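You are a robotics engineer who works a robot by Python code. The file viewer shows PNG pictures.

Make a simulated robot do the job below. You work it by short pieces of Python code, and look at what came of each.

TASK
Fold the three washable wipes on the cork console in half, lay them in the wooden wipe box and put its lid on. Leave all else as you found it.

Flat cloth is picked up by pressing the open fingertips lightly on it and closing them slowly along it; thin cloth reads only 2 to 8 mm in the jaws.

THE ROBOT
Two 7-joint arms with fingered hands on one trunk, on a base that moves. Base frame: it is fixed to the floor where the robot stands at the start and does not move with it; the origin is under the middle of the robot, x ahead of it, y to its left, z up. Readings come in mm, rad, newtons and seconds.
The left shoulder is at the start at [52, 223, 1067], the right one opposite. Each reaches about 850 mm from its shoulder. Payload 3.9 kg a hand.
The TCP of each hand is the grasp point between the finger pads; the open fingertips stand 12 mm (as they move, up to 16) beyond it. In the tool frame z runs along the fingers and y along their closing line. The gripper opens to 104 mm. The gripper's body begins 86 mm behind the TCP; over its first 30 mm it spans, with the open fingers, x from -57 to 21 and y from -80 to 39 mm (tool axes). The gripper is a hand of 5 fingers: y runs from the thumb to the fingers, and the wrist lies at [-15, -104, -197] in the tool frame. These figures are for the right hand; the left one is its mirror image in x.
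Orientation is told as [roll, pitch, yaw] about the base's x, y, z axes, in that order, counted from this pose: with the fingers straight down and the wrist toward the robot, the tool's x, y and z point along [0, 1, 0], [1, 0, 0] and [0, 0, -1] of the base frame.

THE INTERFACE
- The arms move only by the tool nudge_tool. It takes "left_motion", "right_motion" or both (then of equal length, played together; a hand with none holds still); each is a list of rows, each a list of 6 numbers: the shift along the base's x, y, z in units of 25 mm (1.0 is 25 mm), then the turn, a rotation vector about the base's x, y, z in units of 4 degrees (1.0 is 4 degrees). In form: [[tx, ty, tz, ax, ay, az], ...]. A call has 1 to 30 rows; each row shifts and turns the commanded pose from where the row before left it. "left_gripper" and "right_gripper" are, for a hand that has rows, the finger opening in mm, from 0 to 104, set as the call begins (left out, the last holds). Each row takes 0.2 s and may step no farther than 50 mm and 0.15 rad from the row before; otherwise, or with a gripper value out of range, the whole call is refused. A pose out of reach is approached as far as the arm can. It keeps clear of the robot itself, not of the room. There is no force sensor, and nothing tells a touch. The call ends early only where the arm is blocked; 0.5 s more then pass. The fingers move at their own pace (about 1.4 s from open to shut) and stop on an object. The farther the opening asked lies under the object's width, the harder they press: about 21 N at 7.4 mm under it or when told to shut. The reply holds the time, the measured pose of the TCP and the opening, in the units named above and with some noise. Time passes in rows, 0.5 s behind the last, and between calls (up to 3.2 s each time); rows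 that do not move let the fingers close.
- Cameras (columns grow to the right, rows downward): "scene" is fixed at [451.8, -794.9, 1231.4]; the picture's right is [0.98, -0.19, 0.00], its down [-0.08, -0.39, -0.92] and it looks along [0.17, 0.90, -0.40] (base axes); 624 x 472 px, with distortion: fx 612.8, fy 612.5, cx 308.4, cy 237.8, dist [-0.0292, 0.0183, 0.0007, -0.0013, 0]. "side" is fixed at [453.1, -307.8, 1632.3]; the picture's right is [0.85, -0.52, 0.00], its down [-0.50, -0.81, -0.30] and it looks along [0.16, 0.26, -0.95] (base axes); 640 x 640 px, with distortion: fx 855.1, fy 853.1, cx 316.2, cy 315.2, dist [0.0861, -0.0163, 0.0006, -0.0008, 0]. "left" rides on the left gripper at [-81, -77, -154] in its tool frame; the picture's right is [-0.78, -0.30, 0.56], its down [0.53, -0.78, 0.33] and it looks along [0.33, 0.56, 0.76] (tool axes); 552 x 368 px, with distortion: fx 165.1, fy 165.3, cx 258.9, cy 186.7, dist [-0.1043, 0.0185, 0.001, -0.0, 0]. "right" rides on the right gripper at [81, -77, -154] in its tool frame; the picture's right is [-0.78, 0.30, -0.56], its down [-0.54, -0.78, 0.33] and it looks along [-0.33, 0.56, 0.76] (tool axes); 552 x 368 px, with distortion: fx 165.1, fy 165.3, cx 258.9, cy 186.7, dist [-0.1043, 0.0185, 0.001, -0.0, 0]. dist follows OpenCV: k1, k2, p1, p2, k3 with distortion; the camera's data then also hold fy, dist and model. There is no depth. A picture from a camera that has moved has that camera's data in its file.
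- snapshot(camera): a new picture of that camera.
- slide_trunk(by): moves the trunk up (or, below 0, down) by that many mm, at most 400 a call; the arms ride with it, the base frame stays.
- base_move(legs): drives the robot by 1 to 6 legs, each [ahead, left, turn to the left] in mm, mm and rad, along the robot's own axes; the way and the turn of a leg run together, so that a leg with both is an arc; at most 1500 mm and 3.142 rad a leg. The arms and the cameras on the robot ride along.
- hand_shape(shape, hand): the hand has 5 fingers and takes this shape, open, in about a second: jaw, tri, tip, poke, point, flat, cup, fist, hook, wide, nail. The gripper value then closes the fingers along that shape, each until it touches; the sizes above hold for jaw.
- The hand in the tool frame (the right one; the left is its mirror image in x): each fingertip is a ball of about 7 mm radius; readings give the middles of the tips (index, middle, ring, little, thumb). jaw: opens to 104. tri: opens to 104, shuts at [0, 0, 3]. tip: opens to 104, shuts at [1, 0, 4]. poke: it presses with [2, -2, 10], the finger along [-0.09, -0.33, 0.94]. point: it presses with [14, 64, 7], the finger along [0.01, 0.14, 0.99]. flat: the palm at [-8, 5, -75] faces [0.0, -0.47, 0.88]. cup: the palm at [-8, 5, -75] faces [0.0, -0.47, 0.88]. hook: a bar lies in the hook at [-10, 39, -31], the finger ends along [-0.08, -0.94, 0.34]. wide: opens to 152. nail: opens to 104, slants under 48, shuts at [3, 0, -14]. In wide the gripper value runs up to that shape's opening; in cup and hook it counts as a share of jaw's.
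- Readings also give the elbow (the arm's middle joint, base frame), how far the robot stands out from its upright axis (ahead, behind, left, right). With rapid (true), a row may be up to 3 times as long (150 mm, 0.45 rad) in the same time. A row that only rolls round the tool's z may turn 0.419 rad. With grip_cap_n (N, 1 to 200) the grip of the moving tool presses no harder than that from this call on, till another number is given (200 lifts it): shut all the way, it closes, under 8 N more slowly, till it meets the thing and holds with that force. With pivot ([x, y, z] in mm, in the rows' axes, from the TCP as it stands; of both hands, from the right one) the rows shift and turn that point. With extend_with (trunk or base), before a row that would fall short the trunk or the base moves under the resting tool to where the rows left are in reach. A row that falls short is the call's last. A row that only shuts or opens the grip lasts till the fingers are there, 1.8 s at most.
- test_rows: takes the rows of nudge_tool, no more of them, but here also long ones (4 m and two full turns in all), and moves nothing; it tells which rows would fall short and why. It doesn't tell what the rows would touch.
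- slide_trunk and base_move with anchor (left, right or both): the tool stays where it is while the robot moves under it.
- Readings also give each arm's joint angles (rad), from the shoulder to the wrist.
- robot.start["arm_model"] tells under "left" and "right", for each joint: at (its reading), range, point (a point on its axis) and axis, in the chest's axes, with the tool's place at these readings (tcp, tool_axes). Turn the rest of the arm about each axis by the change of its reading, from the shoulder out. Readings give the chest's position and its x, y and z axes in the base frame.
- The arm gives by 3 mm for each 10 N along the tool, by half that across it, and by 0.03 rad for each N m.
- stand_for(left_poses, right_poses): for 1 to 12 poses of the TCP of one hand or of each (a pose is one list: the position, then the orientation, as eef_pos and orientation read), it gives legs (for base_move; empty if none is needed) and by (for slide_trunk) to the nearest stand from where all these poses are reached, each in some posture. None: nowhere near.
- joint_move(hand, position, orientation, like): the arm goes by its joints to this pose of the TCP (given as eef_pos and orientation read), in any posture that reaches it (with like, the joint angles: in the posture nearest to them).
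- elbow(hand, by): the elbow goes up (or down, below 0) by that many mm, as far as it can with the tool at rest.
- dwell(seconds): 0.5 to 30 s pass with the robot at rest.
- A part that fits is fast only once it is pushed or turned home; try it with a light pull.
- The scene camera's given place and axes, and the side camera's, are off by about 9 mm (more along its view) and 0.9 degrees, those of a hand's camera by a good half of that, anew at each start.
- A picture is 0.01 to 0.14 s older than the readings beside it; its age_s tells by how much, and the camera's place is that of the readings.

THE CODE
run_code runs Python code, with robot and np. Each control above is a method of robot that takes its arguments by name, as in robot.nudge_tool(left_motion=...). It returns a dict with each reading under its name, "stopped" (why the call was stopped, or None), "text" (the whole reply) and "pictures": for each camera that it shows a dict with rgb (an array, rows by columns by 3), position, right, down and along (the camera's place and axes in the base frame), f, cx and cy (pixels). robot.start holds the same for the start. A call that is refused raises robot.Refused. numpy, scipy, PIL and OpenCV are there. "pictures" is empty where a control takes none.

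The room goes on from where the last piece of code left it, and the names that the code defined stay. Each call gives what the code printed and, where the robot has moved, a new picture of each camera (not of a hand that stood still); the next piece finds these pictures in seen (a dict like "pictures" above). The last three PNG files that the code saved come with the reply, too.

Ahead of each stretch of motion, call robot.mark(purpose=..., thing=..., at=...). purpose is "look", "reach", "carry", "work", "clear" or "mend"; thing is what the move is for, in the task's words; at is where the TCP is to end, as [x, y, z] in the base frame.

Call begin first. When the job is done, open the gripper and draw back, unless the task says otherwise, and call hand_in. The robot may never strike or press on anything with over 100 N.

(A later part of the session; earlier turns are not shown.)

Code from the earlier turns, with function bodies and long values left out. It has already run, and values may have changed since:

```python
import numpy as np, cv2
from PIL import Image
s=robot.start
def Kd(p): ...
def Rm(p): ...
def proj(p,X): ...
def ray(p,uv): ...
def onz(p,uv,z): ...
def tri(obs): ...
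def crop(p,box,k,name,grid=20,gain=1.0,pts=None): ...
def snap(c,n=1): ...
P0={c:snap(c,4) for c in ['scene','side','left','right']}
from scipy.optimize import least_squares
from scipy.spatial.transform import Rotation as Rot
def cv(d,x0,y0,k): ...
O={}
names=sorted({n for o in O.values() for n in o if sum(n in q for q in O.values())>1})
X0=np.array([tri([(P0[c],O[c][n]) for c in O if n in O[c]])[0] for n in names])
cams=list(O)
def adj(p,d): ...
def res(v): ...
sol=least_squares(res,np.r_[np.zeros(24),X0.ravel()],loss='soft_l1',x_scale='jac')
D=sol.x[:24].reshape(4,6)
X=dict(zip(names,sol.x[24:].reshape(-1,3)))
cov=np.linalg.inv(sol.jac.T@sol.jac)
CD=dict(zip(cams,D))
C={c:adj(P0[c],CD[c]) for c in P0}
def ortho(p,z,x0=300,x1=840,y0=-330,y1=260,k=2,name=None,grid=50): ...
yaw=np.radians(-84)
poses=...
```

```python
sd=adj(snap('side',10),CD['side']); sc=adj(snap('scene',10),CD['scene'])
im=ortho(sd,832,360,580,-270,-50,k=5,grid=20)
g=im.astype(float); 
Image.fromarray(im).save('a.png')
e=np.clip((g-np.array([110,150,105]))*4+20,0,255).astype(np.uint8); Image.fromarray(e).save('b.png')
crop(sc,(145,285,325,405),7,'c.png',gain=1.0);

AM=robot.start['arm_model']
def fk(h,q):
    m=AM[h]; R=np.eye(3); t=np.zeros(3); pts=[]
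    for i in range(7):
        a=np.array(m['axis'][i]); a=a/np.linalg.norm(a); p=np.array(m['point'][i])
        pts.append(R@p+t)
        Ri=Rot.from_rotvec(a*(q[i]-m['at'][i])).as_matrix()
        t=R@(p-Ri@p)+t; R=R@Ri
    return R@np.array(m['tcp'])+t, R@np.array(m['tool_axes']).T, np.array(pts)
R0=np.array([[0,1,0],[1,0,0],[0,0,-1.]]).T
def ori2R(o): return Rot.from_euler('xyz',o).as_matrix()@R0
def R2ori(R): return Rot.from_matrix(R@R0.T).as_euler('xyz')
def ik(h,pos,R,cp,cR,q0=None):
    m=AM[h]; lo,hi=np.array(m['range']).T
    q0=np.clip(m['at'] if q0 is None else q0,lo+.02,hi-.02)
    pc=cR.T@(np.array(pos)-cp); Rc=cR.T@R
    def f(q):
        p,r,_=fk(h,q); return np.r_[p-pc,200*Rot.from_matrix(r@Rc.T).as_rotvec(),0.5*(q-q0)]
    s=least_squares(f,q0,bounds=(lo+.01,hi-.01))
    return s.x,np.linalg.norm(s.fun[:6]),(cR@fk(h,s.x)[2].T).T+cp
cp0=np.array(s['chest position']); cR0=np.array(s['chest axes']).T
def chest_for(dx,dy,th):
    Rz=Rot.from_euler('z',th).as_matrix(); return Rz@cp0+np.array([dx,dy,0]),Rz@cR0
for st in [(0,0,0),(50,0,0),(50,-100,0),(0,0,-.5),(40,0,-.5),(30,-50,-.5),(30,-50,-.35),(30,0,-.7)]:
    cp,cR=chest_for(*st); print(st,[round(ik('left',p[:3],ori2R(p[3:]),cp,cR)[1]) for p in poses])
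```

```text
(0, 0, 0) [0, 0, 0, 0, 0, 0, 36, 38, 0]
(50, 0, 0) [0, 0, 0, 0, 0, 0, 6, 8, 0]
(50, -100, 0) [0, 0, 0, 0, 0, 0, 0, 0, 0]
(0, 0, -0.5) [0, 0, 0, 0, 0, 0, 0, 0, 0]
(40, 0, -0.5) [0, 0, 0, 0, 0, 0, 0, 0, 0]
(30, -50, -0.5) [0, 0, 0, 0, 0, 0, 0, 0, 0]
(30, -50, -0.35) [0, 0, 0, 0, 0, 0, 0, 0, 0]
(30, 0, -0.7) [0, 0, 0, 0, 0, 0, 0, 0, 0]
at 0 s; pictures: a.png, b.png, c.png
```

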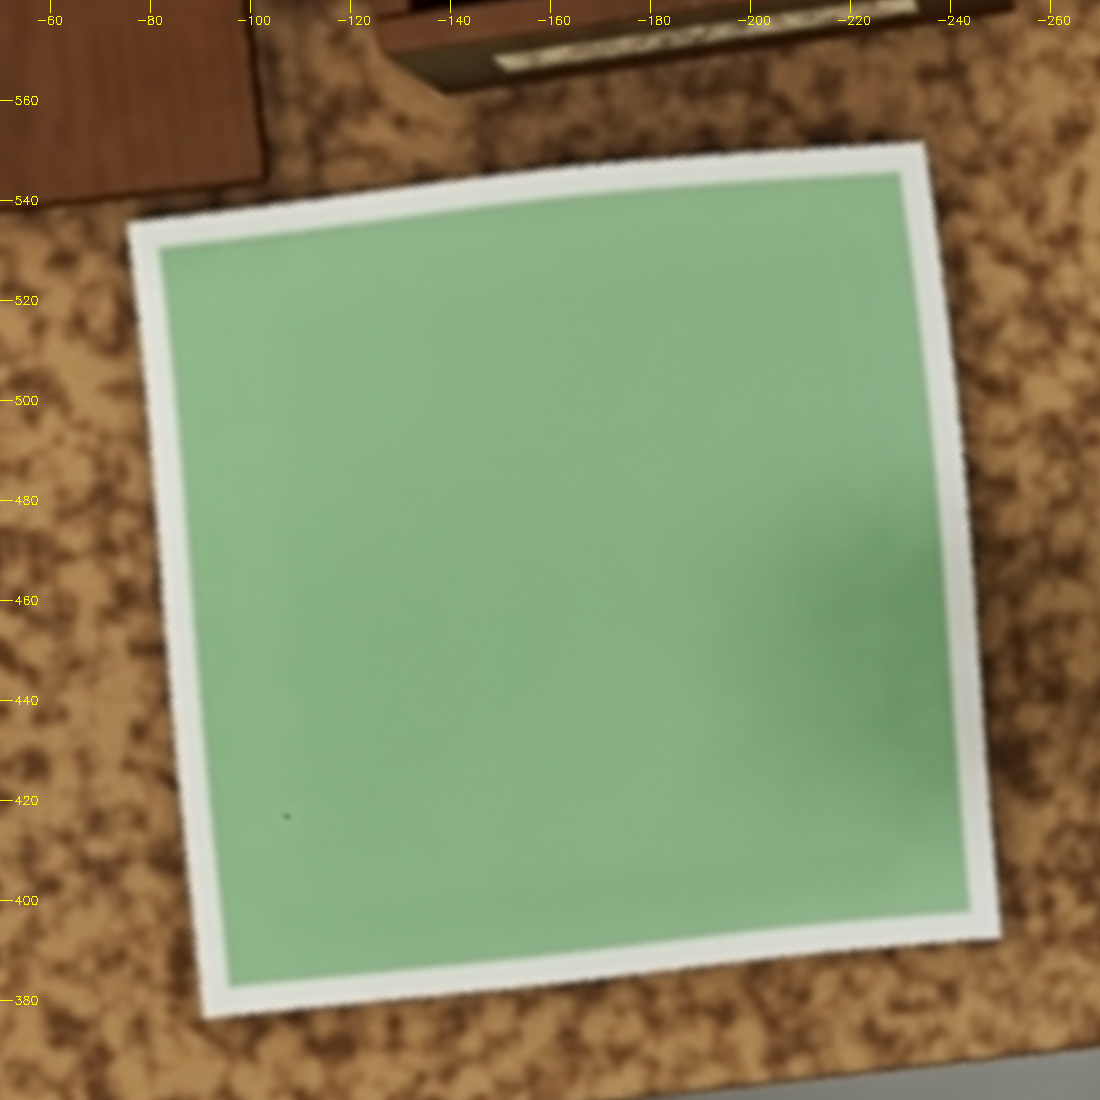

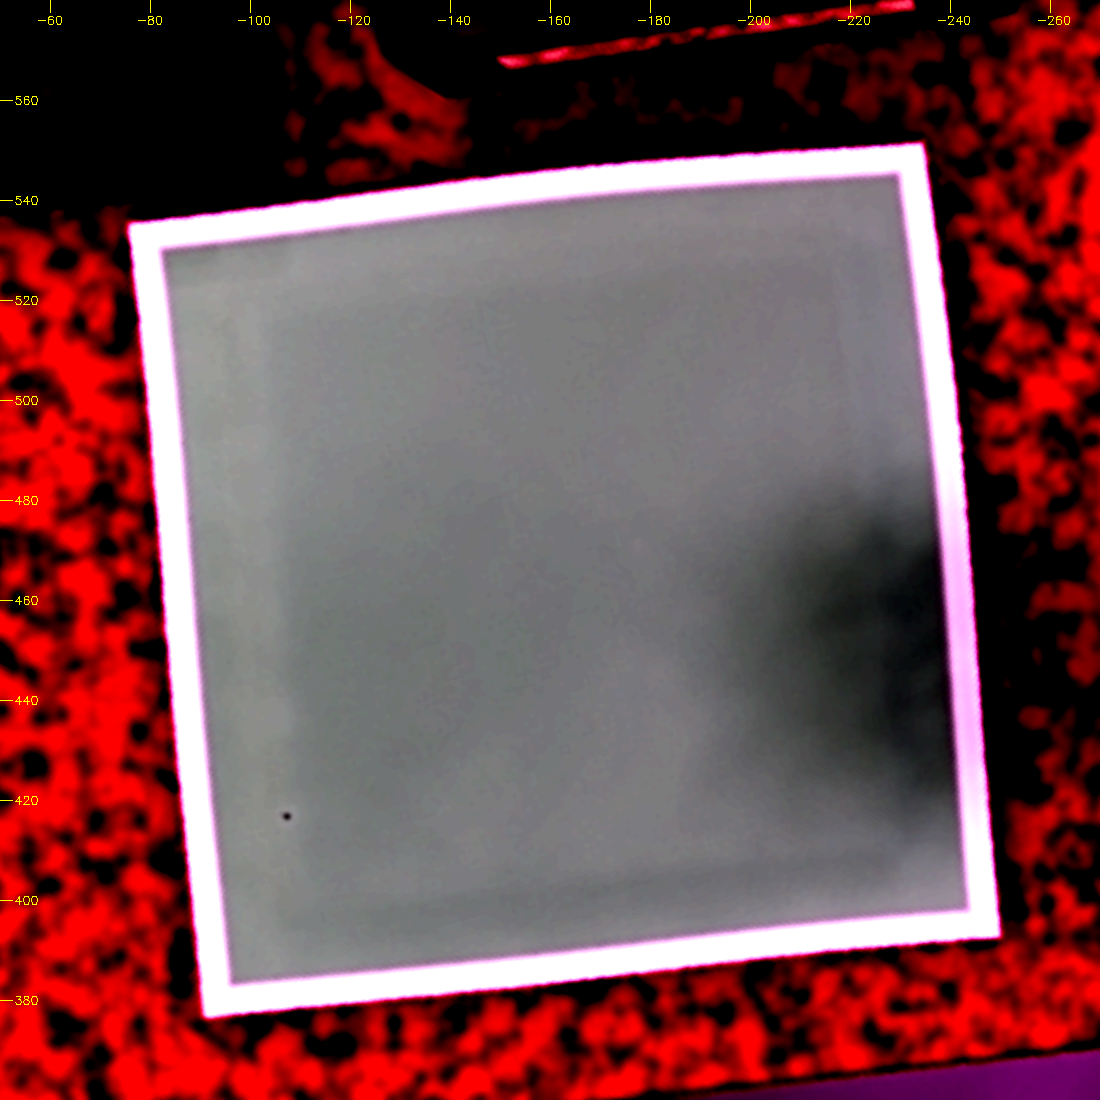

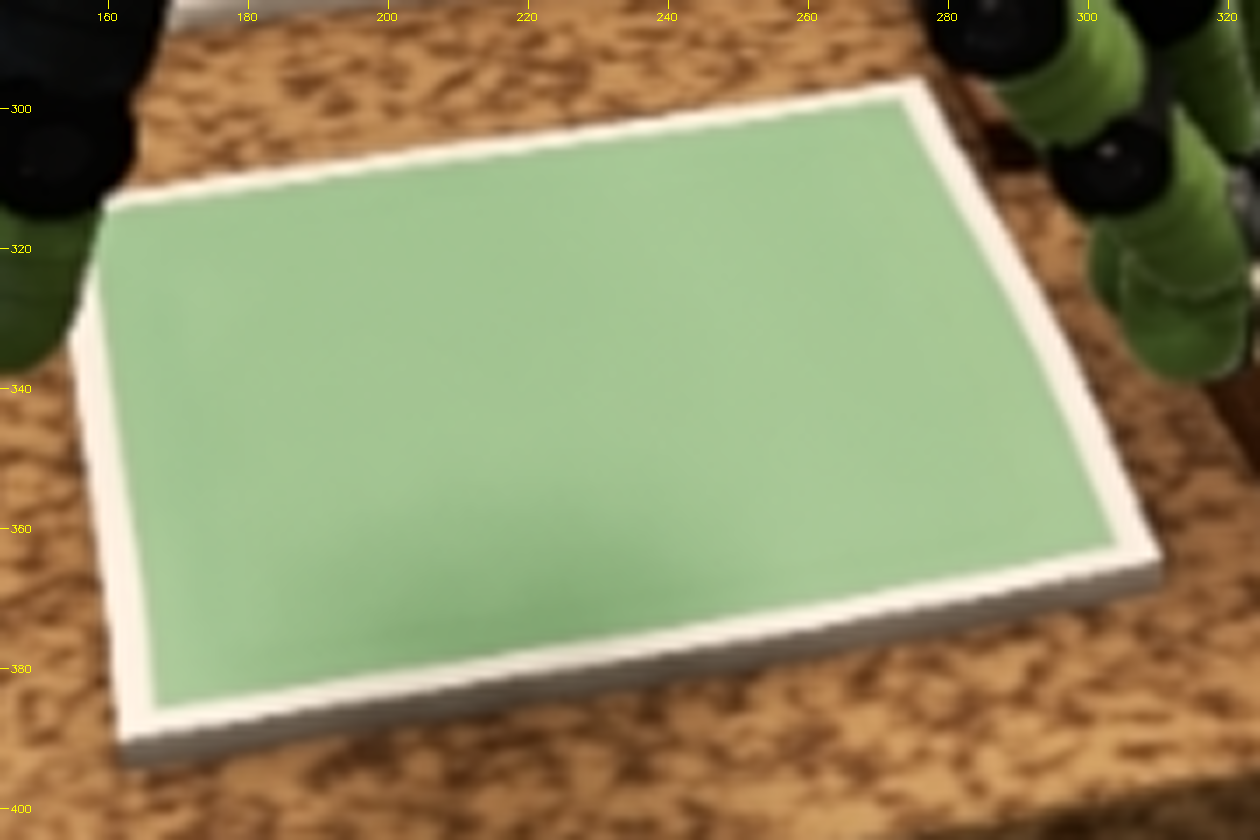

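```python
CMD={'left':[np.array(s['left_eef_pos']),ori2R([0,0,0])],'right':[np.array(s['right_eef_pos']),ori2R([0,0,0])]}
def rows_from(start,poses):
    p,R=start; out=[]
    for q,Q in poses:
        q=np.array(q,float)
        out.append(list((q-p)/25)+list(np.degrees(Rot.from_matrix(Q@R.T).as_rotvec())/4)); p,R=q,Q
    return [[float(x) for x in r] for r in out]
def RY(yaw,tilt=0,lean=0):
    # yaw deg; tilt>0: fingers point ahead along the tool's +y (wrist drops); lean: turn about the closing line
    return Rot.from_euler('z',yaw,degrees=True).as_matrix()@Rot.from_euler('y',-tilt,degrees=True).as_matrix()@Rot.from_euler('x',lean,degrees=True).as_matrix()@R0
print(RY(-84,20).round(2))
for tgt,R in [([464,-225,840],RY(-84)),([464,-225,840],RY(-84,-10)),([654,55,840],RY(-84)),([640,185,860],RY(-84,30)),([432,140,860],RY(-84,30)),([667,-181,850],RY(-82)),([667,-181,950],RY(-82)),([634,-36,860],RY(-84))]:
    r=robot.test_rows(left_motion=rows_from(CMD['left'],[([tgt[0],tgt[1],950],R),(tgt,R)]))
    print(tgt,r['text'].replace('\n',' | '))
print('floor items',onz(C['right'],[[288,275],[265,290],[340,320]],30))
print('base outline',onz(C['side'],[[0,408],[50,425],[105,460],[140,520],[145,570],[130,635]],250).round())
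print('shelf',ray(C['scene'],[[202,436],[360,404],[410,460]]))
```

```text
[[ 0.99  0.1   0.04]
 [ 0.1  -0.93 -0.34]
 [ 0.    0.34 -0.94]]
[464, -225, 840] every row is in reach | left fingertips at the last pose, as now bent (base frame): [[462.0, -282.0, 838.0], [479.0, -281.0, 837.0], [496.0, -281.0, 841.0], [511.0, -276.0, 860.0], [456.0, -165.0, 839.0]]
[464, -225, 840] every row is in reach | left fingertips at the last pose, as now bent (base frame): [[462.0, -281.0, 828.0], [479.0, -280.0, 827.0], [496.0, -280.0, 831.0], [511.0, -279.0, 850.0], [456.0, -166.0, 850.0]]
[654, 55, 840] every row is in reach | left fingertips at the last pose, as now bent (base frame): [[652.0, -2.0, 838.0], [669.0, -1.0, 837.0], [686.0, -1.0, 841.0], [701.0, 4.0, 860.0], [646.0, 115.0, 839.0]]
[640, 185, 860] every row is in reach | left fingertips at the last pose, as now bent (base frame): [[637.0, 134.0, 888.0], [654.0, 134.0, 887.0], [671.0, 137.0, 891.0], [685.0, 151.0, 906.0], [633.0, 236.0, 830.0]]
[432, 140, 860] every row is in reach | left fingertips at the last pose, as now bent (base frame): [[429.0, 89.0, 888.0], [446.0, 89.0, 887.0], [463.0, 92.0, 891.0], [477.0, 106.0, 906.0], [425.0, 191.0, 830.0]]
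[667, -181, 850] left hand would fall short: row 1, 2 (row 1: the arm is stretched; short by 42.0 mm and 0.209 rad; no clear posture reaches the last pose from here; it does with the base 100.0 mm ahead and 0.0 to the left and the trunk moved by -150.0; with extend_with the robot looks for a place from which the rows are in reach) | left fingertips at the last pose, as now bent (base frame): [[667.0, -238.0, 848.0], [684.0, -237.0, 847.0], [701.0, -235.0, 851.0], [715.0, -230.0, 870.0], [657.0, -121.0, 849.0]]
[667, -181, 950] left hand would fall short: row 1, 2 (row 1: the arm is stretched; short by 42.0 mm and 0.209 rad; no clear posture reaches the last pose from here; it does with the base 71.0 mm ahead and -71.0 to the left and the trunk moved by -150.0; with extend_with the robot looks for a place from which the rows are in reach) | left fingertips at the last pose, as now bent (base frame): [[667.0, -238.0, 948.0], [684.0, -237.0, 947.0], [701.0, -235.0, 951.0], [715.0, -230.0, 970.0], [657.0, -121.0, 949.0]]
[634, -36, 860] every row is in reach | left fingertips at the last pose, as now bent (base frame): [[632.0, -93.0, 858.0], [649.0, -92.0, 857.0], [666.0, -92.0, 861.0], [681.0, -87.0, 880.0], [626.0, 24.0, 859.0]]
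floor items [[  626.13781564 -1323.56576508    30.        ]
 [  458.08921305 -1136.31898669    30.        ]
 [  433.17147153 -2114.1772103     30.        ]]
base outline [[ 170.  185.  250.]
 [ 226.  119.  250.]
 [ 275.   23.  250.]
 [ 279.  -89.  250.]
 [ 252. -159.  250.]
 [ 190. -230.  250.]]
shelf [[-0.03094382  0.75649527 -0.65326671]
 [ 0.21667785  0.74993817 -0.62501476]
 [ 0.27738797  0.67635371 -0.68235003]]
at 0 s; pictures: scene, side
```

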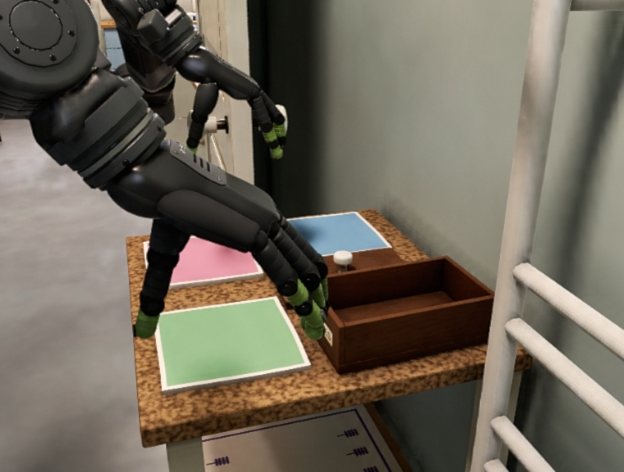

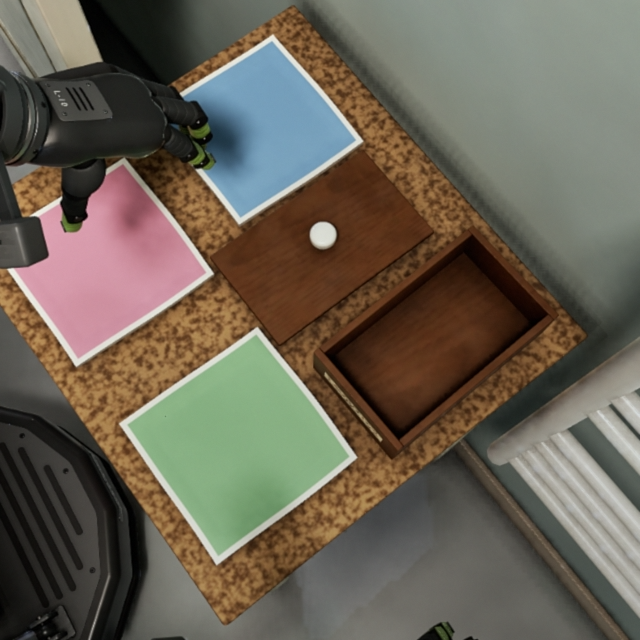

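```python
crop(sc,(90,0,350,260),4,'a.png',gain=1.5)
crop(C['left'],(60,200,300,368),5,'b.png',gain=1.3)
crop(sd,(0,0,320,200),4,'c.png',gain=1.6);
```

```text
at 0 s; pictures: a.png, b.png, c.png
```

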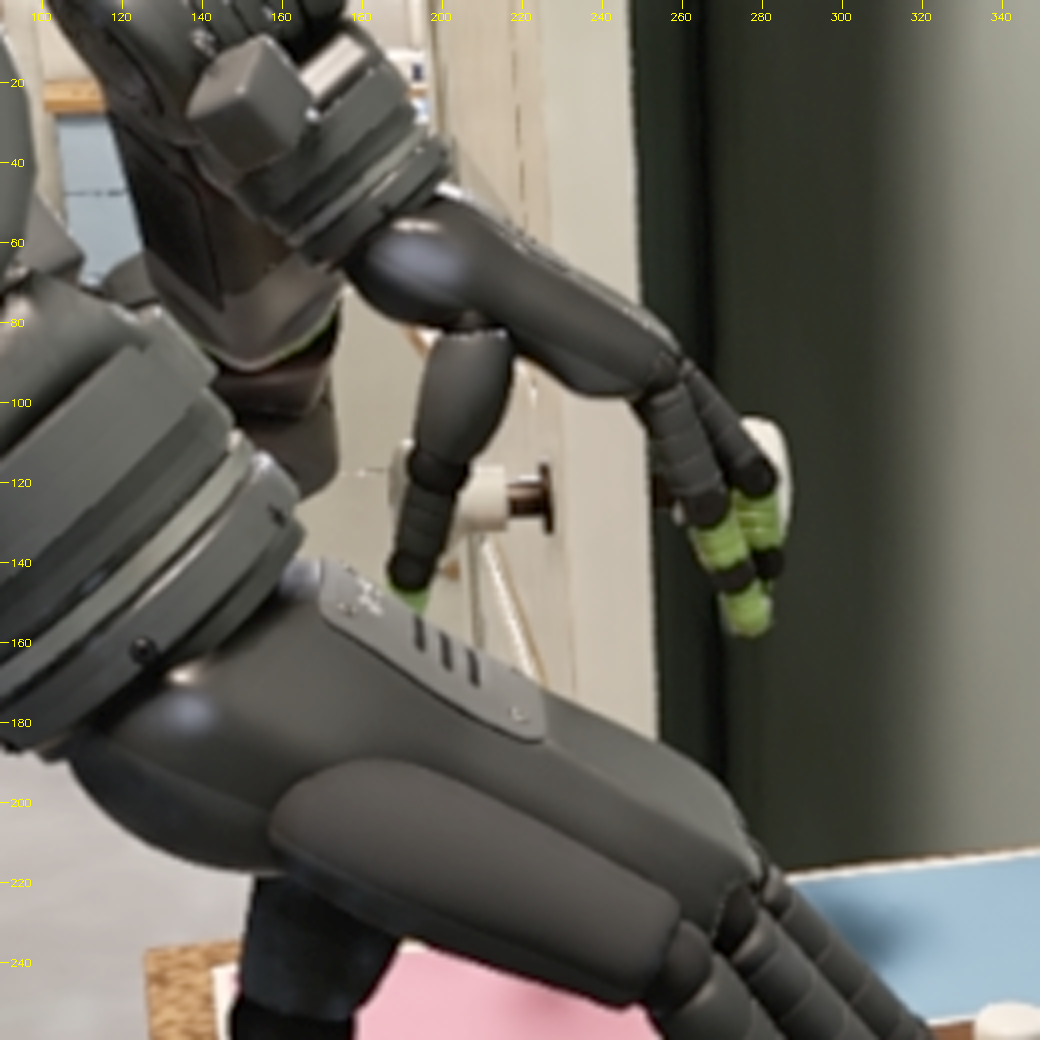

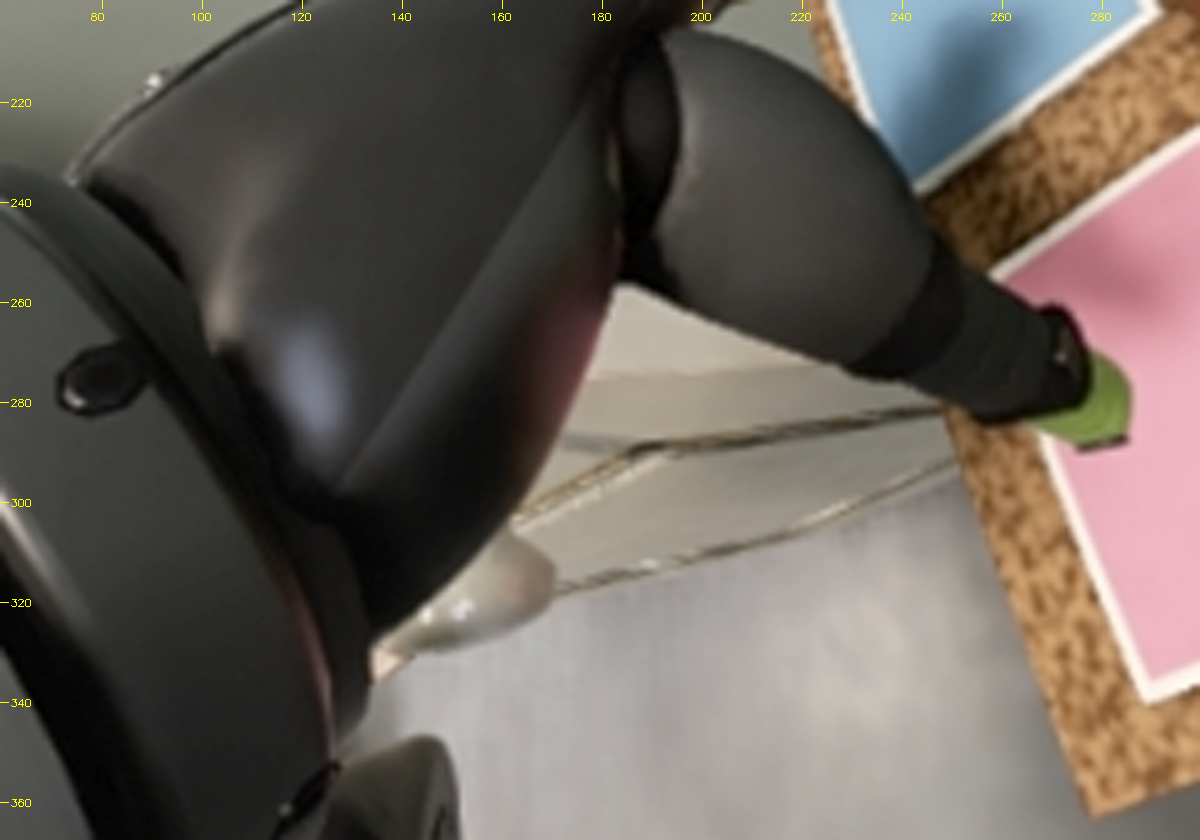

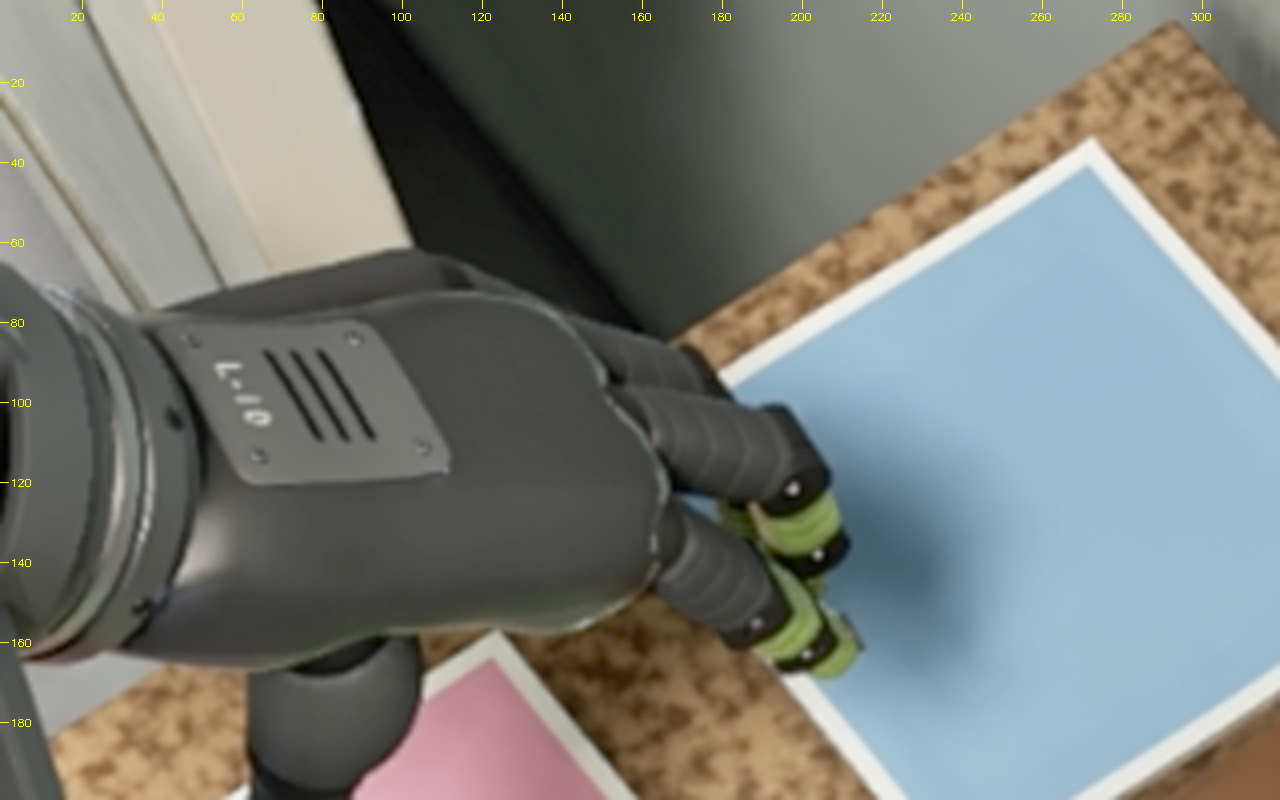

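```python
def vint(a,ua,b,ub):
    va=ray(a,[ua])[0][:2]; vb=ray(b,[ub])[0][:2]
    t=np.linalg.solve(np.c_[va,-vb],(b['position']-a['position'])[:2]); return a['position'][:2]+va*t[0]
for ub in [(38,0),(67,68)]: print('door edge near face',vint(sc,(229,60),sd,ub))
for ub in [(79,0),(102,62)]: print('door edge far face',vint(sc,(250,60),sd,ub))
print('knob',tri([(sc,np.array([194,121.])),(C['left'],np.array([158,317.]))]))
# table left edge, wall
for st in [(0,0,0),(0,0,-.45),(30,-50,-.4),(40,-80,-.3)]:
    cp,cR=chest_for(*st); print('stand',st)
    for tgt,R in [([464,-225,840],RY(-84)),([457,-90,860],RY(-84,25)),([447,5,840],RY(-84)),([432,140,860],RY(-84,25)),([654,55,840],RY(-84)),([640,185,860],RY(-84,25)),([667,-181,850],RY(-82)),([634,-36,860],RY(-84))]:
        q,e,pts=ik('left',tgt,R,cp,cR); print('  ',tgt,round(e),q.round(2),'elbow',pts[3].round(),'wrist',pts[5].round())
```

```text
door edge near face [514.1474036  316.71194469]
door edge near face [519.45082733 409.84815116]
door edge far face [547.91311219 287.83900157]
door edge far face [550.5130796 316.7306153]
knob (array([446.50171366, 243.34988487, 998.70685725]), [array([-0.,  0.]), array([-0., -0.])])
stand (0, 0, 0)
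   [464, -225, 840] 0 [ 1.3  -0.19 -1.07  1.22  1.12 -1.29 -0.27] elbow [346. 143. 946.] wrist [ 468. -120. 1037.]
   [457, -90, 860] 0 [ 0.93  0.27 -0.75  1.77  1.31 -1.14 -0.48] elbow [288. 298. 851.] wrist [453.  89. 995.]
   [447, 5, 840] 0 [ 1.1   0.41 -0.86  1.83  1.3  -1.47 -0.34] elbow [309. 340. 900.] wrist [ 451.  110. 1037.]
   [432, 140, 860] 0 [ 0.58  0.39  0.01  1.92  1.52 -1.72 -0.79] elbow [197. 347. 800.] wrist [428. 319. 995.]
   [654, 55, 840] 0 [ 1.43  0.1  -0.69  0.64  1.28 -1.5  -1.11] elbow [370. 241. 989.] wrist [ 658.  160. 1037.]
   [640, 185, 860] 0 [ 1.27  0.35 -0.29  0.7   1.51 -1.66 -1.38] elbow [339. 328. 948.] wrist [636. 364. 995.]
   [667, -181, 850] 36 [ 1.66 -0.39 -1.47  0.13  1.98 -1.03 -1.04] elbow [ 346.   79. 1053.] wrist [ 618.  -55. 1041.]
   [634, -36, 860] 0 [ 1.45 -0.03 -0.74  0.69  1.25 -1.45 -0.94] elbow [371. 198. 994.] wrist [ 638.   69. 1057.]
stand (0, 0, -0.45)
   [464, -225, 840] 0 [ 1.21  0.41 -0.98  1.72  1.09 -1.33  0.07] elbow [440. 161. 927.] wrist [ 468. -120. 1037.]
   [457, -90, 860] 0 [ 0.54  0.77 -0.33  2.17  1.29 -1.05 -0.27] elbow [339. 330. 851.] wrist [453.  89. 995.]
   [447, 5, 840] 0 [ 0.92  1.16 -0.75  2.22  1.44 -1.15 -0.11] elbow [370. 396. 974.] wrist [ 451.  110. 1037.]
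   [432, 140, 860] 0 [ 2.41  2.07 -2.27  2.19  2.14 -0.99 -1.03] elbow [178. 487. 964.] wrist [428. 319. 995.]
   [654, 55, 840] 0 [ 1.    0.8  -0.41  1.36  1.4  -1.54 -0.79] elbow [413. 301. 927.] wrist [ 658.  160. 1037.]
   [640, 185, 860] 0 [ 0.7   0.69  0.46  1.27  1.46 -1.86 -1.15] elbow [368. 308. 866.] wrist [636. 364. 995.]
   [667, -181, 850] 0 [ 1.36  0.31 -0.74  0.92  1.21 -1.34 -0.62] elbow [452. 124. 971.] wrist [ 667.  -76. 1047.]
   [634, -36, 860] 0 [ 1.12  0.67 -0.56  1.41  1.34 -1.5  -0.59] elbow [433. 256. 934.] wrist [ 638.   69. 1057.]
stand (30, -50, -0.4)
   [464, -225, 840] 0 [ 1.17  0.48 -0.99  1.91  1.1  -1.35  0.12] elbow [457. 160. 921.] wrist [ 468. -120. 1037.]
   [457, -90, 860] 0 [ 0.36  0.55 -0.03  2.28  1.29 -1.35 -0.4 ] elbow [302. 261. 797.] wrist [453.  89. 995.]
   [447, 5, 840] 0 [ 1.07  1.36 -0.98  2.32  1.55 -0.98 -0.18] elbow [ 355.  398. 1024.] wrist [ 451.  110. 1037.]
   [432, 140, 860] 0 [ 2.48  2.21 -2.22  2.17  2.13 -1.21 -1.07] elbow [155. 433. 930.] wrist [428. 319. 995.]
   [654, 55, 840] 0 [ 0.9   0.83 -0.31  1.46  1.43 -1.59 -0.8 ] elbow [412. 289. 916.] wrist [ 658.  160. 1037.]
   [640, 185, 860] 0 [ 0.68  0.69  0.53  1.28  1.46 -1.96 -1.18] elbow [377. 279. 863.] wrist [636. 364. 995.]
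   [667, -181, 850] 0 [ 1.27  0.41 -0.73  1.18  1.24 -1.39 -0.53] elbow [470. 132. 948.] wrist [ 667.  -76. 1047.]
   [634, -36, 860] 0 [ 1.04  0.73 -0.49  1.55  1.38 -1.54 -0.58] elbow [435. 251. 923.] wrist [ 638.   69. 1057.]
stand (40, -80, -0.3)
   [464, -225, 840] 0 [ 1.17  0.44 -1.    1.92  1.12 -1.36  0.08] elbow [444. 158. 917.] wrist [ 468. -120. 1037.]
   [457, -90, 860] 0 [ 0.39  0.53 -0.07  2.25  1.34 -1.38 -0.46] elbow [288. 247. 796.] wrist [453.  89. 995.]
   [447, 5, 840] 0 [ 0.95  1.27 -0.82  2.29  1.58 -1.08 -0.27] elbow [331. 386. 999.] wrist [ 451.  110. 1037.]
   [432, 140, 860] 0 [ 2.42  2.06 -2.26  2.11  2.25 -1.16 -1.19] elbow [148. 429. 965.] wrist [428. 319. 995.]
   [654, 55, 840] 0 [ 0.98  0.77 -0.38  1.41  1.44 -1.62 -0.86] elbow [403. 273. 919.] wrist [ 658.  160. 1037.]
   [640, 185, 860] 0 [ 0.77  0.71  0.36  1.18  1.51 -1.93 -1.23] elbow [370. 279. 878.] wrist [636. 364. 995.]
   [667, -181, 850] 0 [ 1.28  0.34 -0.75  1.17  1.24 -1.41 -0.57] elbow [461. 123. 948.] wrist [ 667.  -76. 1047.]
   [634, -36, 860] 0 [ 1.08  0.66 -0.53  1.52  1.39 -1.56 -0.63] elbow [424. 237. 922.] wrist [ 638.   69. 1057.]
at 0 s; pictures: none, as the robot has not moved
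```

```python
L0=C['left']
for ub in [(178,275.5),(200,274.5),(228,272.5)]: print('edge near face (scene x left)',vint(sc,(229,60),L0,ub),vint(sc,(233,170),L0,ub),' (side x left)',vint(sd,(38,0),L0,ub),vint(sd,(67,68),L0,ub))
print('door foot side',onz(sd,[[0,26],[36,78]],10).round())
print('door foot left',onz(L0,[[172,317.5],[200,310],[225,303],[250,292]],10).round())
for y in (240,280,320,360,400):
    v=ray(sc,[[194,121]])[0]; Xk=sc['position']+v*(y-sc['position'][1])/v[1]
    print(y,Xk.round(),proj(L0,[Xk,Xk+[0,0,-26],Xk+[-15,0,0]]).round(),proj(sd,Xk).round())
crop(adj(snap('left',8),CD['left']),(120,250,260,360),8,'a.png',gain=1.0);
```

```text
edge near face (scene x left) [511.23335868 265.5368731 ] [506.38607816 247.54086628]  (side x left) [508.17172886 254.17027054] [503.93460307 238.4395233 ]
edge near face (scene x left) [511.3713271  267.95980883] [506.50562736 249.78652488]  (side x left) [508.44495568 257.02987449] [504.17315095 241.07477562]
edge near face (scene x left) [511.3904128  268.29498288] [506.52216259 250.09712907]  (side x left) [508.48282551 257.42622181] [504.2062043  241.43991782]
door foot side [[ 485. 1036.   10.]
 [ 494.  883.   10.]]
door foot left [[ 529. 1905.   10.]
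 [ 509. 1434.   10.]
 [ 494. 1106.   10.]
 [ 504.  828.   10.]]
240 [447. 240. 999.] [[159. 317.]
 [175. 313.]
 [159. 328.]] [[-32.  19.]]
280 [446. 280. 991.] [[152. 320.]
 [167. 317.]
 [152. 331.]] [[-49.  -9.]]
320 [446. 320. 982.] [[146. 323.]
 [160. 320.]
 [146. 333.]] [[-65. -36.]]
360 [446. 360. 973.] [[141. 326.]
 [155. 323.]
 [141. 335.]] [[-80. -62.]]
400 [446. 400. 964.] [[137. 328.]
 [150. 325.]
 [136. 337.]] [[-95. -87.]]
at 0 s; pictures: a.png
```

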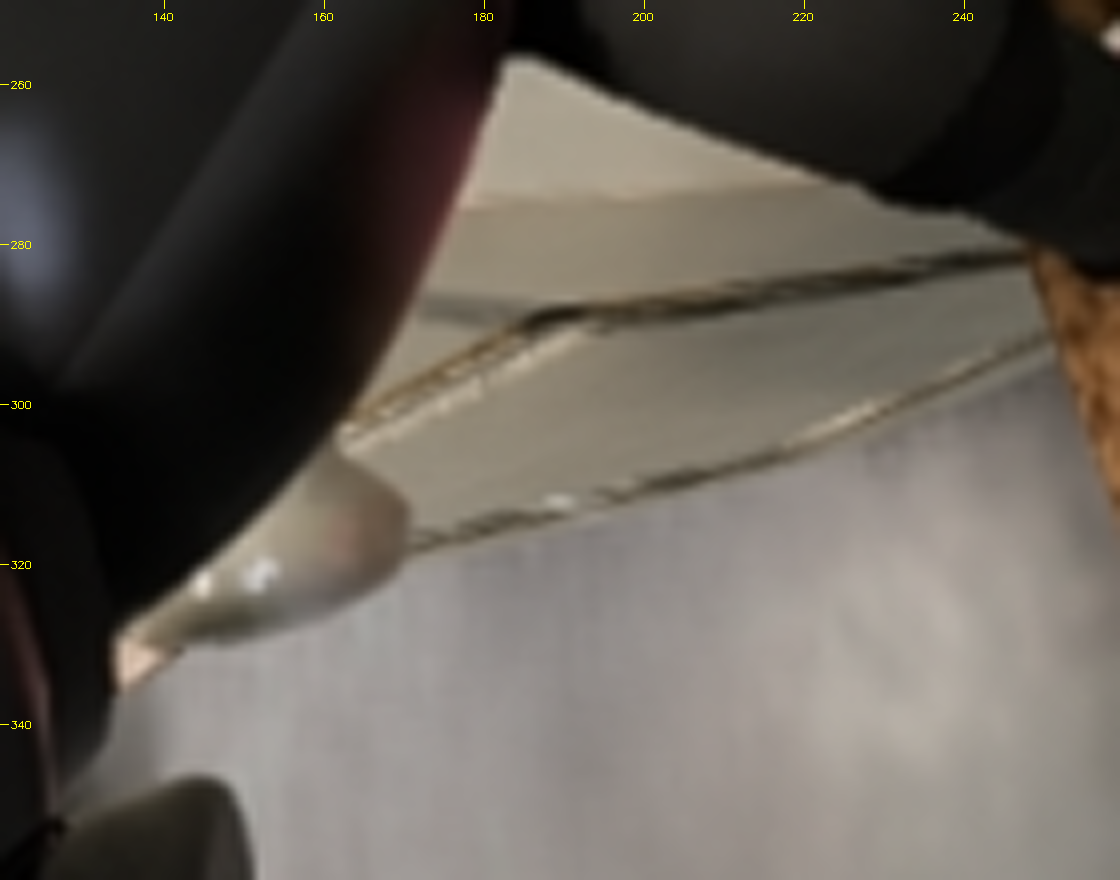

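```python
sdg=dict(sd); sdg['rgb']=(255*(sd['rgb']/255.)**(1/1.5)).astype(np.uint8)
ortho(sdg,887.2,550,790,-270,-90,k=5,name='a.png',grid=20)
ortho(sdg,839.3,515,755,-120,50,k=5,name='b.png',grid=20)
print('post',vint(sc,(524,200),L0,(378,50)),vint(sc,(515,300),L0,(378,50)))
for ub in [(570,400),(630,362)]: print(vint(sc,(524,200),sd,ub))
for n,tgt,R in [('green',[464.5,-162.6,845],RY(95.7)),('box',[667,-181,870],RY(98.4)),('box lean',[667,-181,870],RY(98.4,0,-12)),('box lean+',[667,-181,870],RY(98.4,0,12)),('blue',[646,116,845],RY(95.3)),('pink',[439,67,845],RY(95.5)),('blue0',[646,116,845],RY(5.3))]:
    q,e,pts=ik('right',tgt,R,cp0,cR0); print(n,round(e),q.round(2),'elbow',pts[3].round(),'wrist',pts[5].round())
```

```text
post [ 742.01542522 -298.74365954] [ 745.81992955 -301.72717242]
[ 745.24108531 -293.35995893]
[ 744.16994267 -295.14772055]
green 0 [-1.09  2.3   1.02  1.72  2.38 -0.91 -1.18] elbow [ 273. -457. 1133.] wrist [ 490. -265. 1042.]
box 61 [-1.14  2.56  1.    1.07  2.66 -1.04 -1.58] elbow [ 326. -391. 1135.] wrist [ 609. -302. 1073.]
box lean 35 [-1.14  2.56  0.98  1.09  2.67 -0.94 -1.69] elbow [ 326. -391. 1135.] wrist [ 606. -299. 1067.]
box lean+ 88 [-1.14  2.56  1.    1.05  2.67 -1.12 -1.47] elbow [ 326. -391. 1135.] wrist [ 611. -308. 1076.]
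blue 185 [-1.14  2.56  1.11  1.67  2.38 -0.35 -1.05] elbow [ 326. -390. 1137.] wrist [ 500. -159. 1047.]
pink 70 [-1.14  2.56  1.14  1.95  2.04 -0.46 -0.59] elbow [ 326. -390. 1137.] wrist [ 422. -119. 1042.]
blue0 184 [-1.14  2.56  1.14  1.82  0.9  -0.59  1.55] elbow [ 326. -390. 1137.] wrist [ 460. -134. 1047.]
at 0 s; pictures: a.png, b.png
```

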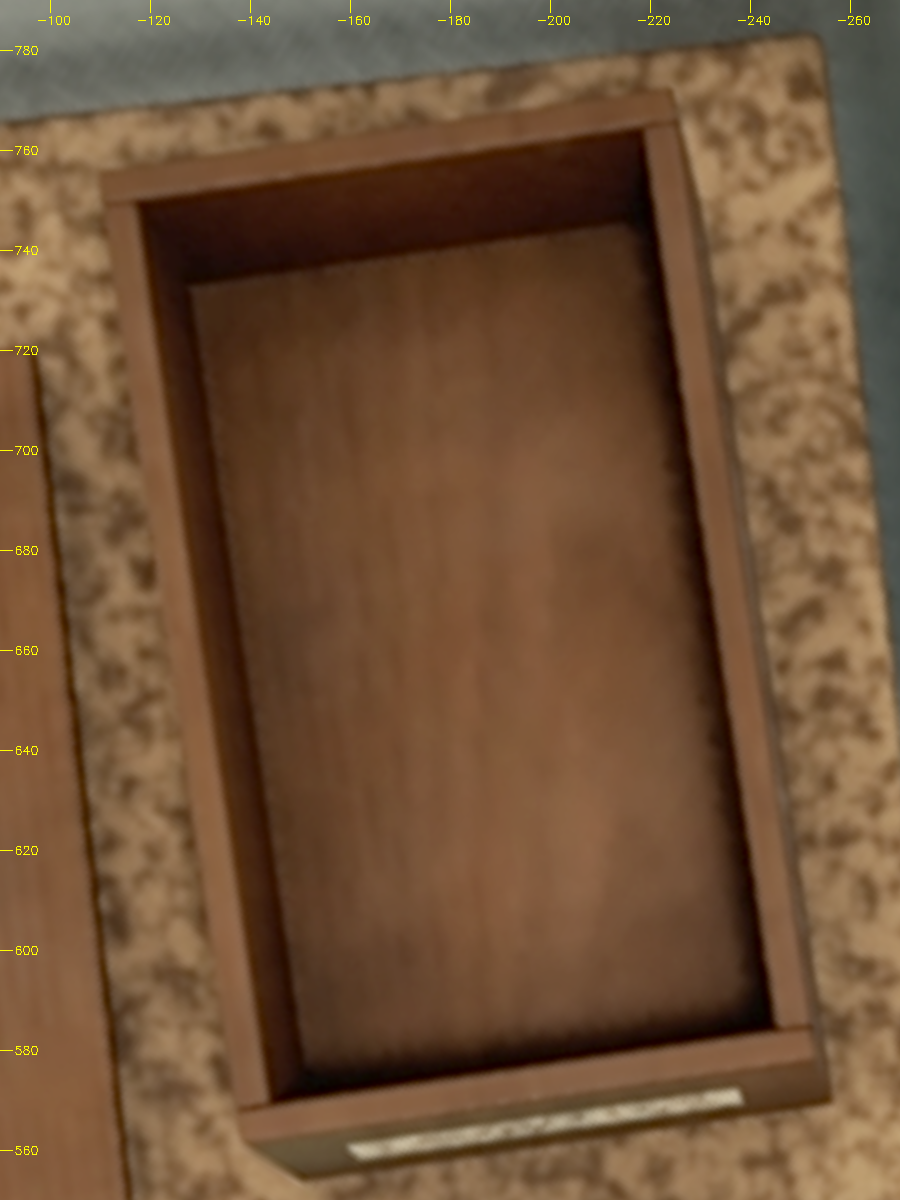

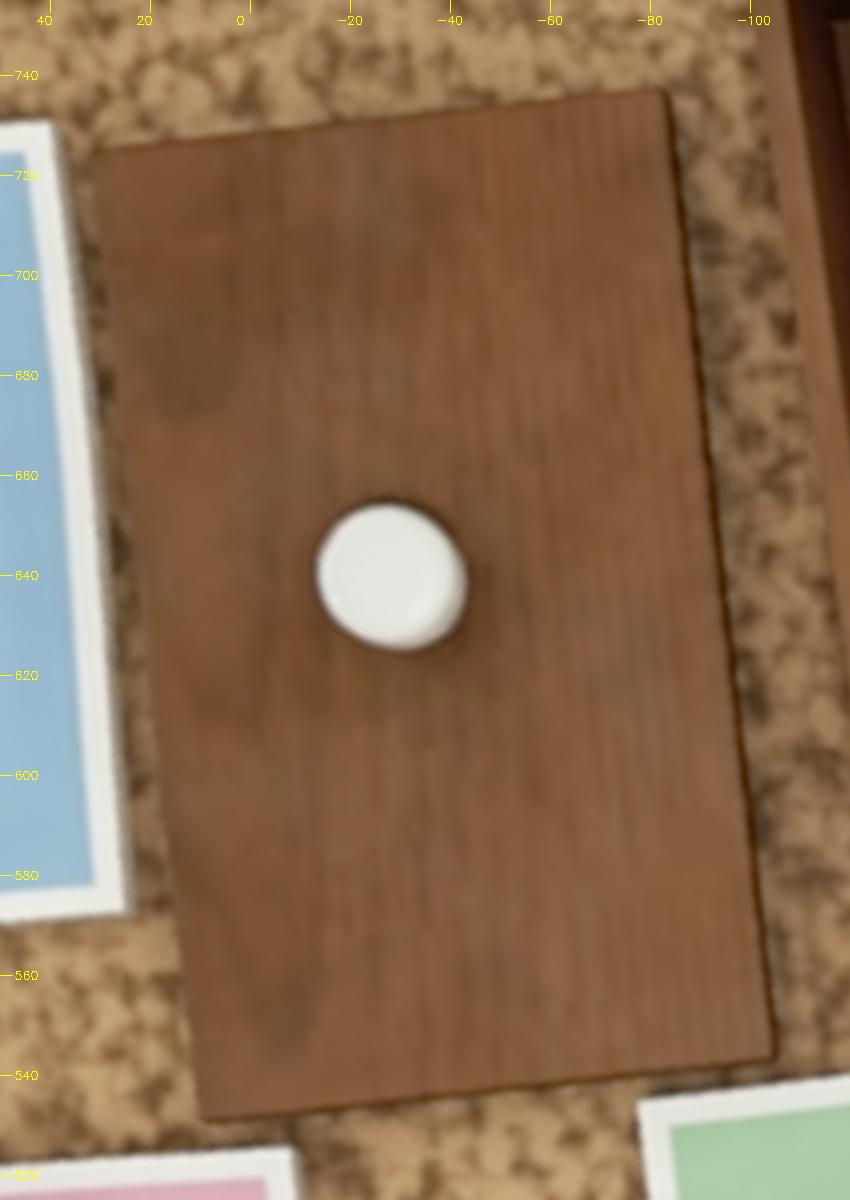

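```python
def ortho2(p,z,x0,x1,y0,y1,k,name):
    im=ortho(p,z,x0,x1,y0,y1,k,grid=200)
    xs=np.arange(x1,x0,-1/k); ys=np.arange(y1,y0,-1/k); XX,YY=np.meshgrid(xs,ys,indexing='ij')
    Xc=(np.stack([XX,YY,np.full(XX.shape,z)],-1)-p['position'])@Rm(p).T
    im[(Xc[...,2]<=0)|(np.hypot(Xc[...,0],Xc[...,1])>2.3*Xc[...,2])]=0
    Image.fromarray(im).save(name)
ortho2(C['right'],0,-700,1000,-1800,400,.5,'a.png')
KNOB=np.array([450,295,987.])
def segd(a,b,p):
    t=np.clip((p-a)@(b-a)/((b-a)@(b-a)),0,1); return np.linalg.norm(a+t*(b-a)-p)
cp,cR=chest_for(29,-245,-.2); q=None
for n,tgt,R in [('green',[464.5,-162.6,845],RY(-84.3)),('green up',[464.5,-162.6,950],RY(-84.3)),('box',[667,-181,870],RY(-81.7)),('box tilt',[667,-190,870],RY(-81.7,-15)),('pink',[439,67,845],RY(-84.5)),('box',[667,-181,870],RY(-81.7)),('blue0',[646,116,845],RY(5.3)),('lid',[634,-36,860],RY(-84))]:
    q,e,pts=ik('left',tgt,R,cp,cR,q); print(n,round(e),q.round(2),'elbow',pts[3].round(),'wrist',pts[5].round(),round(segd(pts[3],pts[5],KNOB)))
print(robot.snapshot(camera='side').keys())
```

```text
green 0 [ 0.8   0.83 -0.48  2.11  1.44 -1.5  -0.37] elbow [320. 163. 896.] wrist [ 469.  -57. 1042.] 206
green up 0 [ 1.1   0.79 -0.45  2.08  1.61 -1.69 -0.2 ] elbow [369. 143. 943.] wrist [ 469.  -57. 1147.] 178
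box 0 [ 1.27  0.52 -0.66  1.19  1.39 -1.54 -0.78] elbow [418.  57. 956.] wrist [ 667.  -76. 1067.] 242
box tilt 0 [ 1.4   0.41 -0.81  1.08  1.25 -1.67 -0.72] elbow [437.  19. 986.] wrist [ 675. -139. 1088.] 276
pink 0 [ 1.29  1.71 -1.27  1.96  2.18 -1.13 -1.19] elbow [ 166.  287. 1083.] wrist [ 444.  172. 1042.] 130
box 0 [ 1.63  0.69 -1.41  1.19  1.93 -1.17 -0.82] elbow [ 421.  101. 1047.] wrist [ 667.  -76. 1067.] 206
blue0 0 [ 1.51  1.37 -1.4   1.7   1.11 -1.03  0.74] elbow [ 269.  256. 1052.] wrist [ 541.  121. 1042.] 130
lid 0 [ 1.39  0.98 -1.07  1.3   1.88 -1.39 -1.02] elbow [ 361.  183. 1012.] wrist [ 638.   69. 1057.] 141
dict_keys(['stopped', 'text', 'taken', 'pictures'])
at 0 s; pictures: a.png
```

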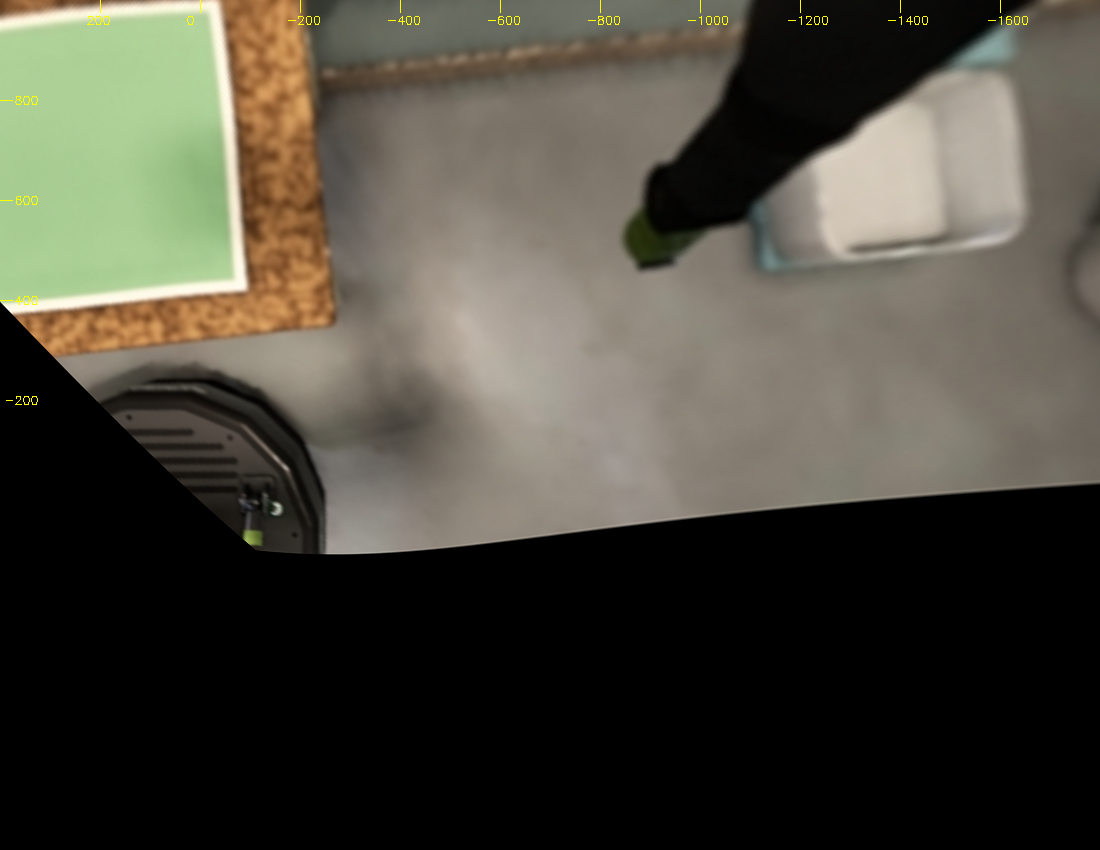

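```python
LOG=[]
def show(r,h='left'):
    LOG.append(r)
    print('t',r['time'],'stop',r['stopped'],'pos',r[h+'_eef_pos'],'ori',np.degrees(r[h+'_orientation']).round(1),'open',r[h+'_opening'],'elbow',r[h+'_elbow'])
    print('   tips',r[h+'_fingertips'],'q',r[h+'_joint angles'])
robot.mark(purpose='reach',thing='green wipe',at=[464,-163,845])
r=robot.base_move(legs=[[0,-90,0],[45,-150,-0.2]])
show(r); print(r['text'])
```

```text
t 2.7 stop None pos [525.5, -315.5, 993.8] ori [  0.2   0.1 -11.4] open 103.7 elbow [451.6, -23.4, 1024.9]
   tips [[-6.0, 58.2, 3.5], [10.2, 59.2, 4.0], [28.0, 60.1, -0.7], [43.2, 56.8, -19.3], [0.6, -59.2, 1.8]] q [1.557, 0.281, -0.967, 1.874, 0.857, -2.011, 1.182]
time: 2.7
left_eef_pos: [525.5, -315.5, 993.8]
left_orientation: [0.003, 0.001, -0.199]
left_opening: 103.7
left_shape: jaw
left_fingertips: [[-6.0, 58.2, 3.5], [10.2, 59.2, 4.0], [28.0, 60.1, -0.7], [43.2, 56.8, -19.3], [0.6, -59.2, 1.8]]
left_joint angles: [1.557, 0.281, -0.967, 1.874, 0.857, -2.011, 1.182]
left_elbow: [451.6, -23.4, 1024.9]
right_eef_pos: [408.9, -716.4, 985.2]
right_orientation: [0.004, 0.003, -0.201]
right_opening: 103.4
right_shape: jaw
right_fingertips: [[5.8, 58.5, 3.4], [-11.3, 58.2, 3.9], [-28.4, 58.6, 0.5], [-43.0, 57.2, -19.3], [-0.1, -59.0, 2.0]]
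right_joint angles: [0.063, 1.981, 0.202, 2.0, 1.644, -0.939, 0.6]
right_elbow: [6.0, -772.5, 1200.1]
trunk travel left (down, up): [-190.0, 202.0]
robot x, y, heading: [32.5, -240.9, -0.203]
stands out: [576.0, 418.0, 365.0, 602.0]
chest position: [44.2, -248.6, 1072.6]
chest axes: [[0.9694, -0.1966, -0.1469], [0.1992, 0.98, 0.0028], [0.1435, -0.032, 0.9891]]
at 3 s; pictures: scene, right, left, side
```

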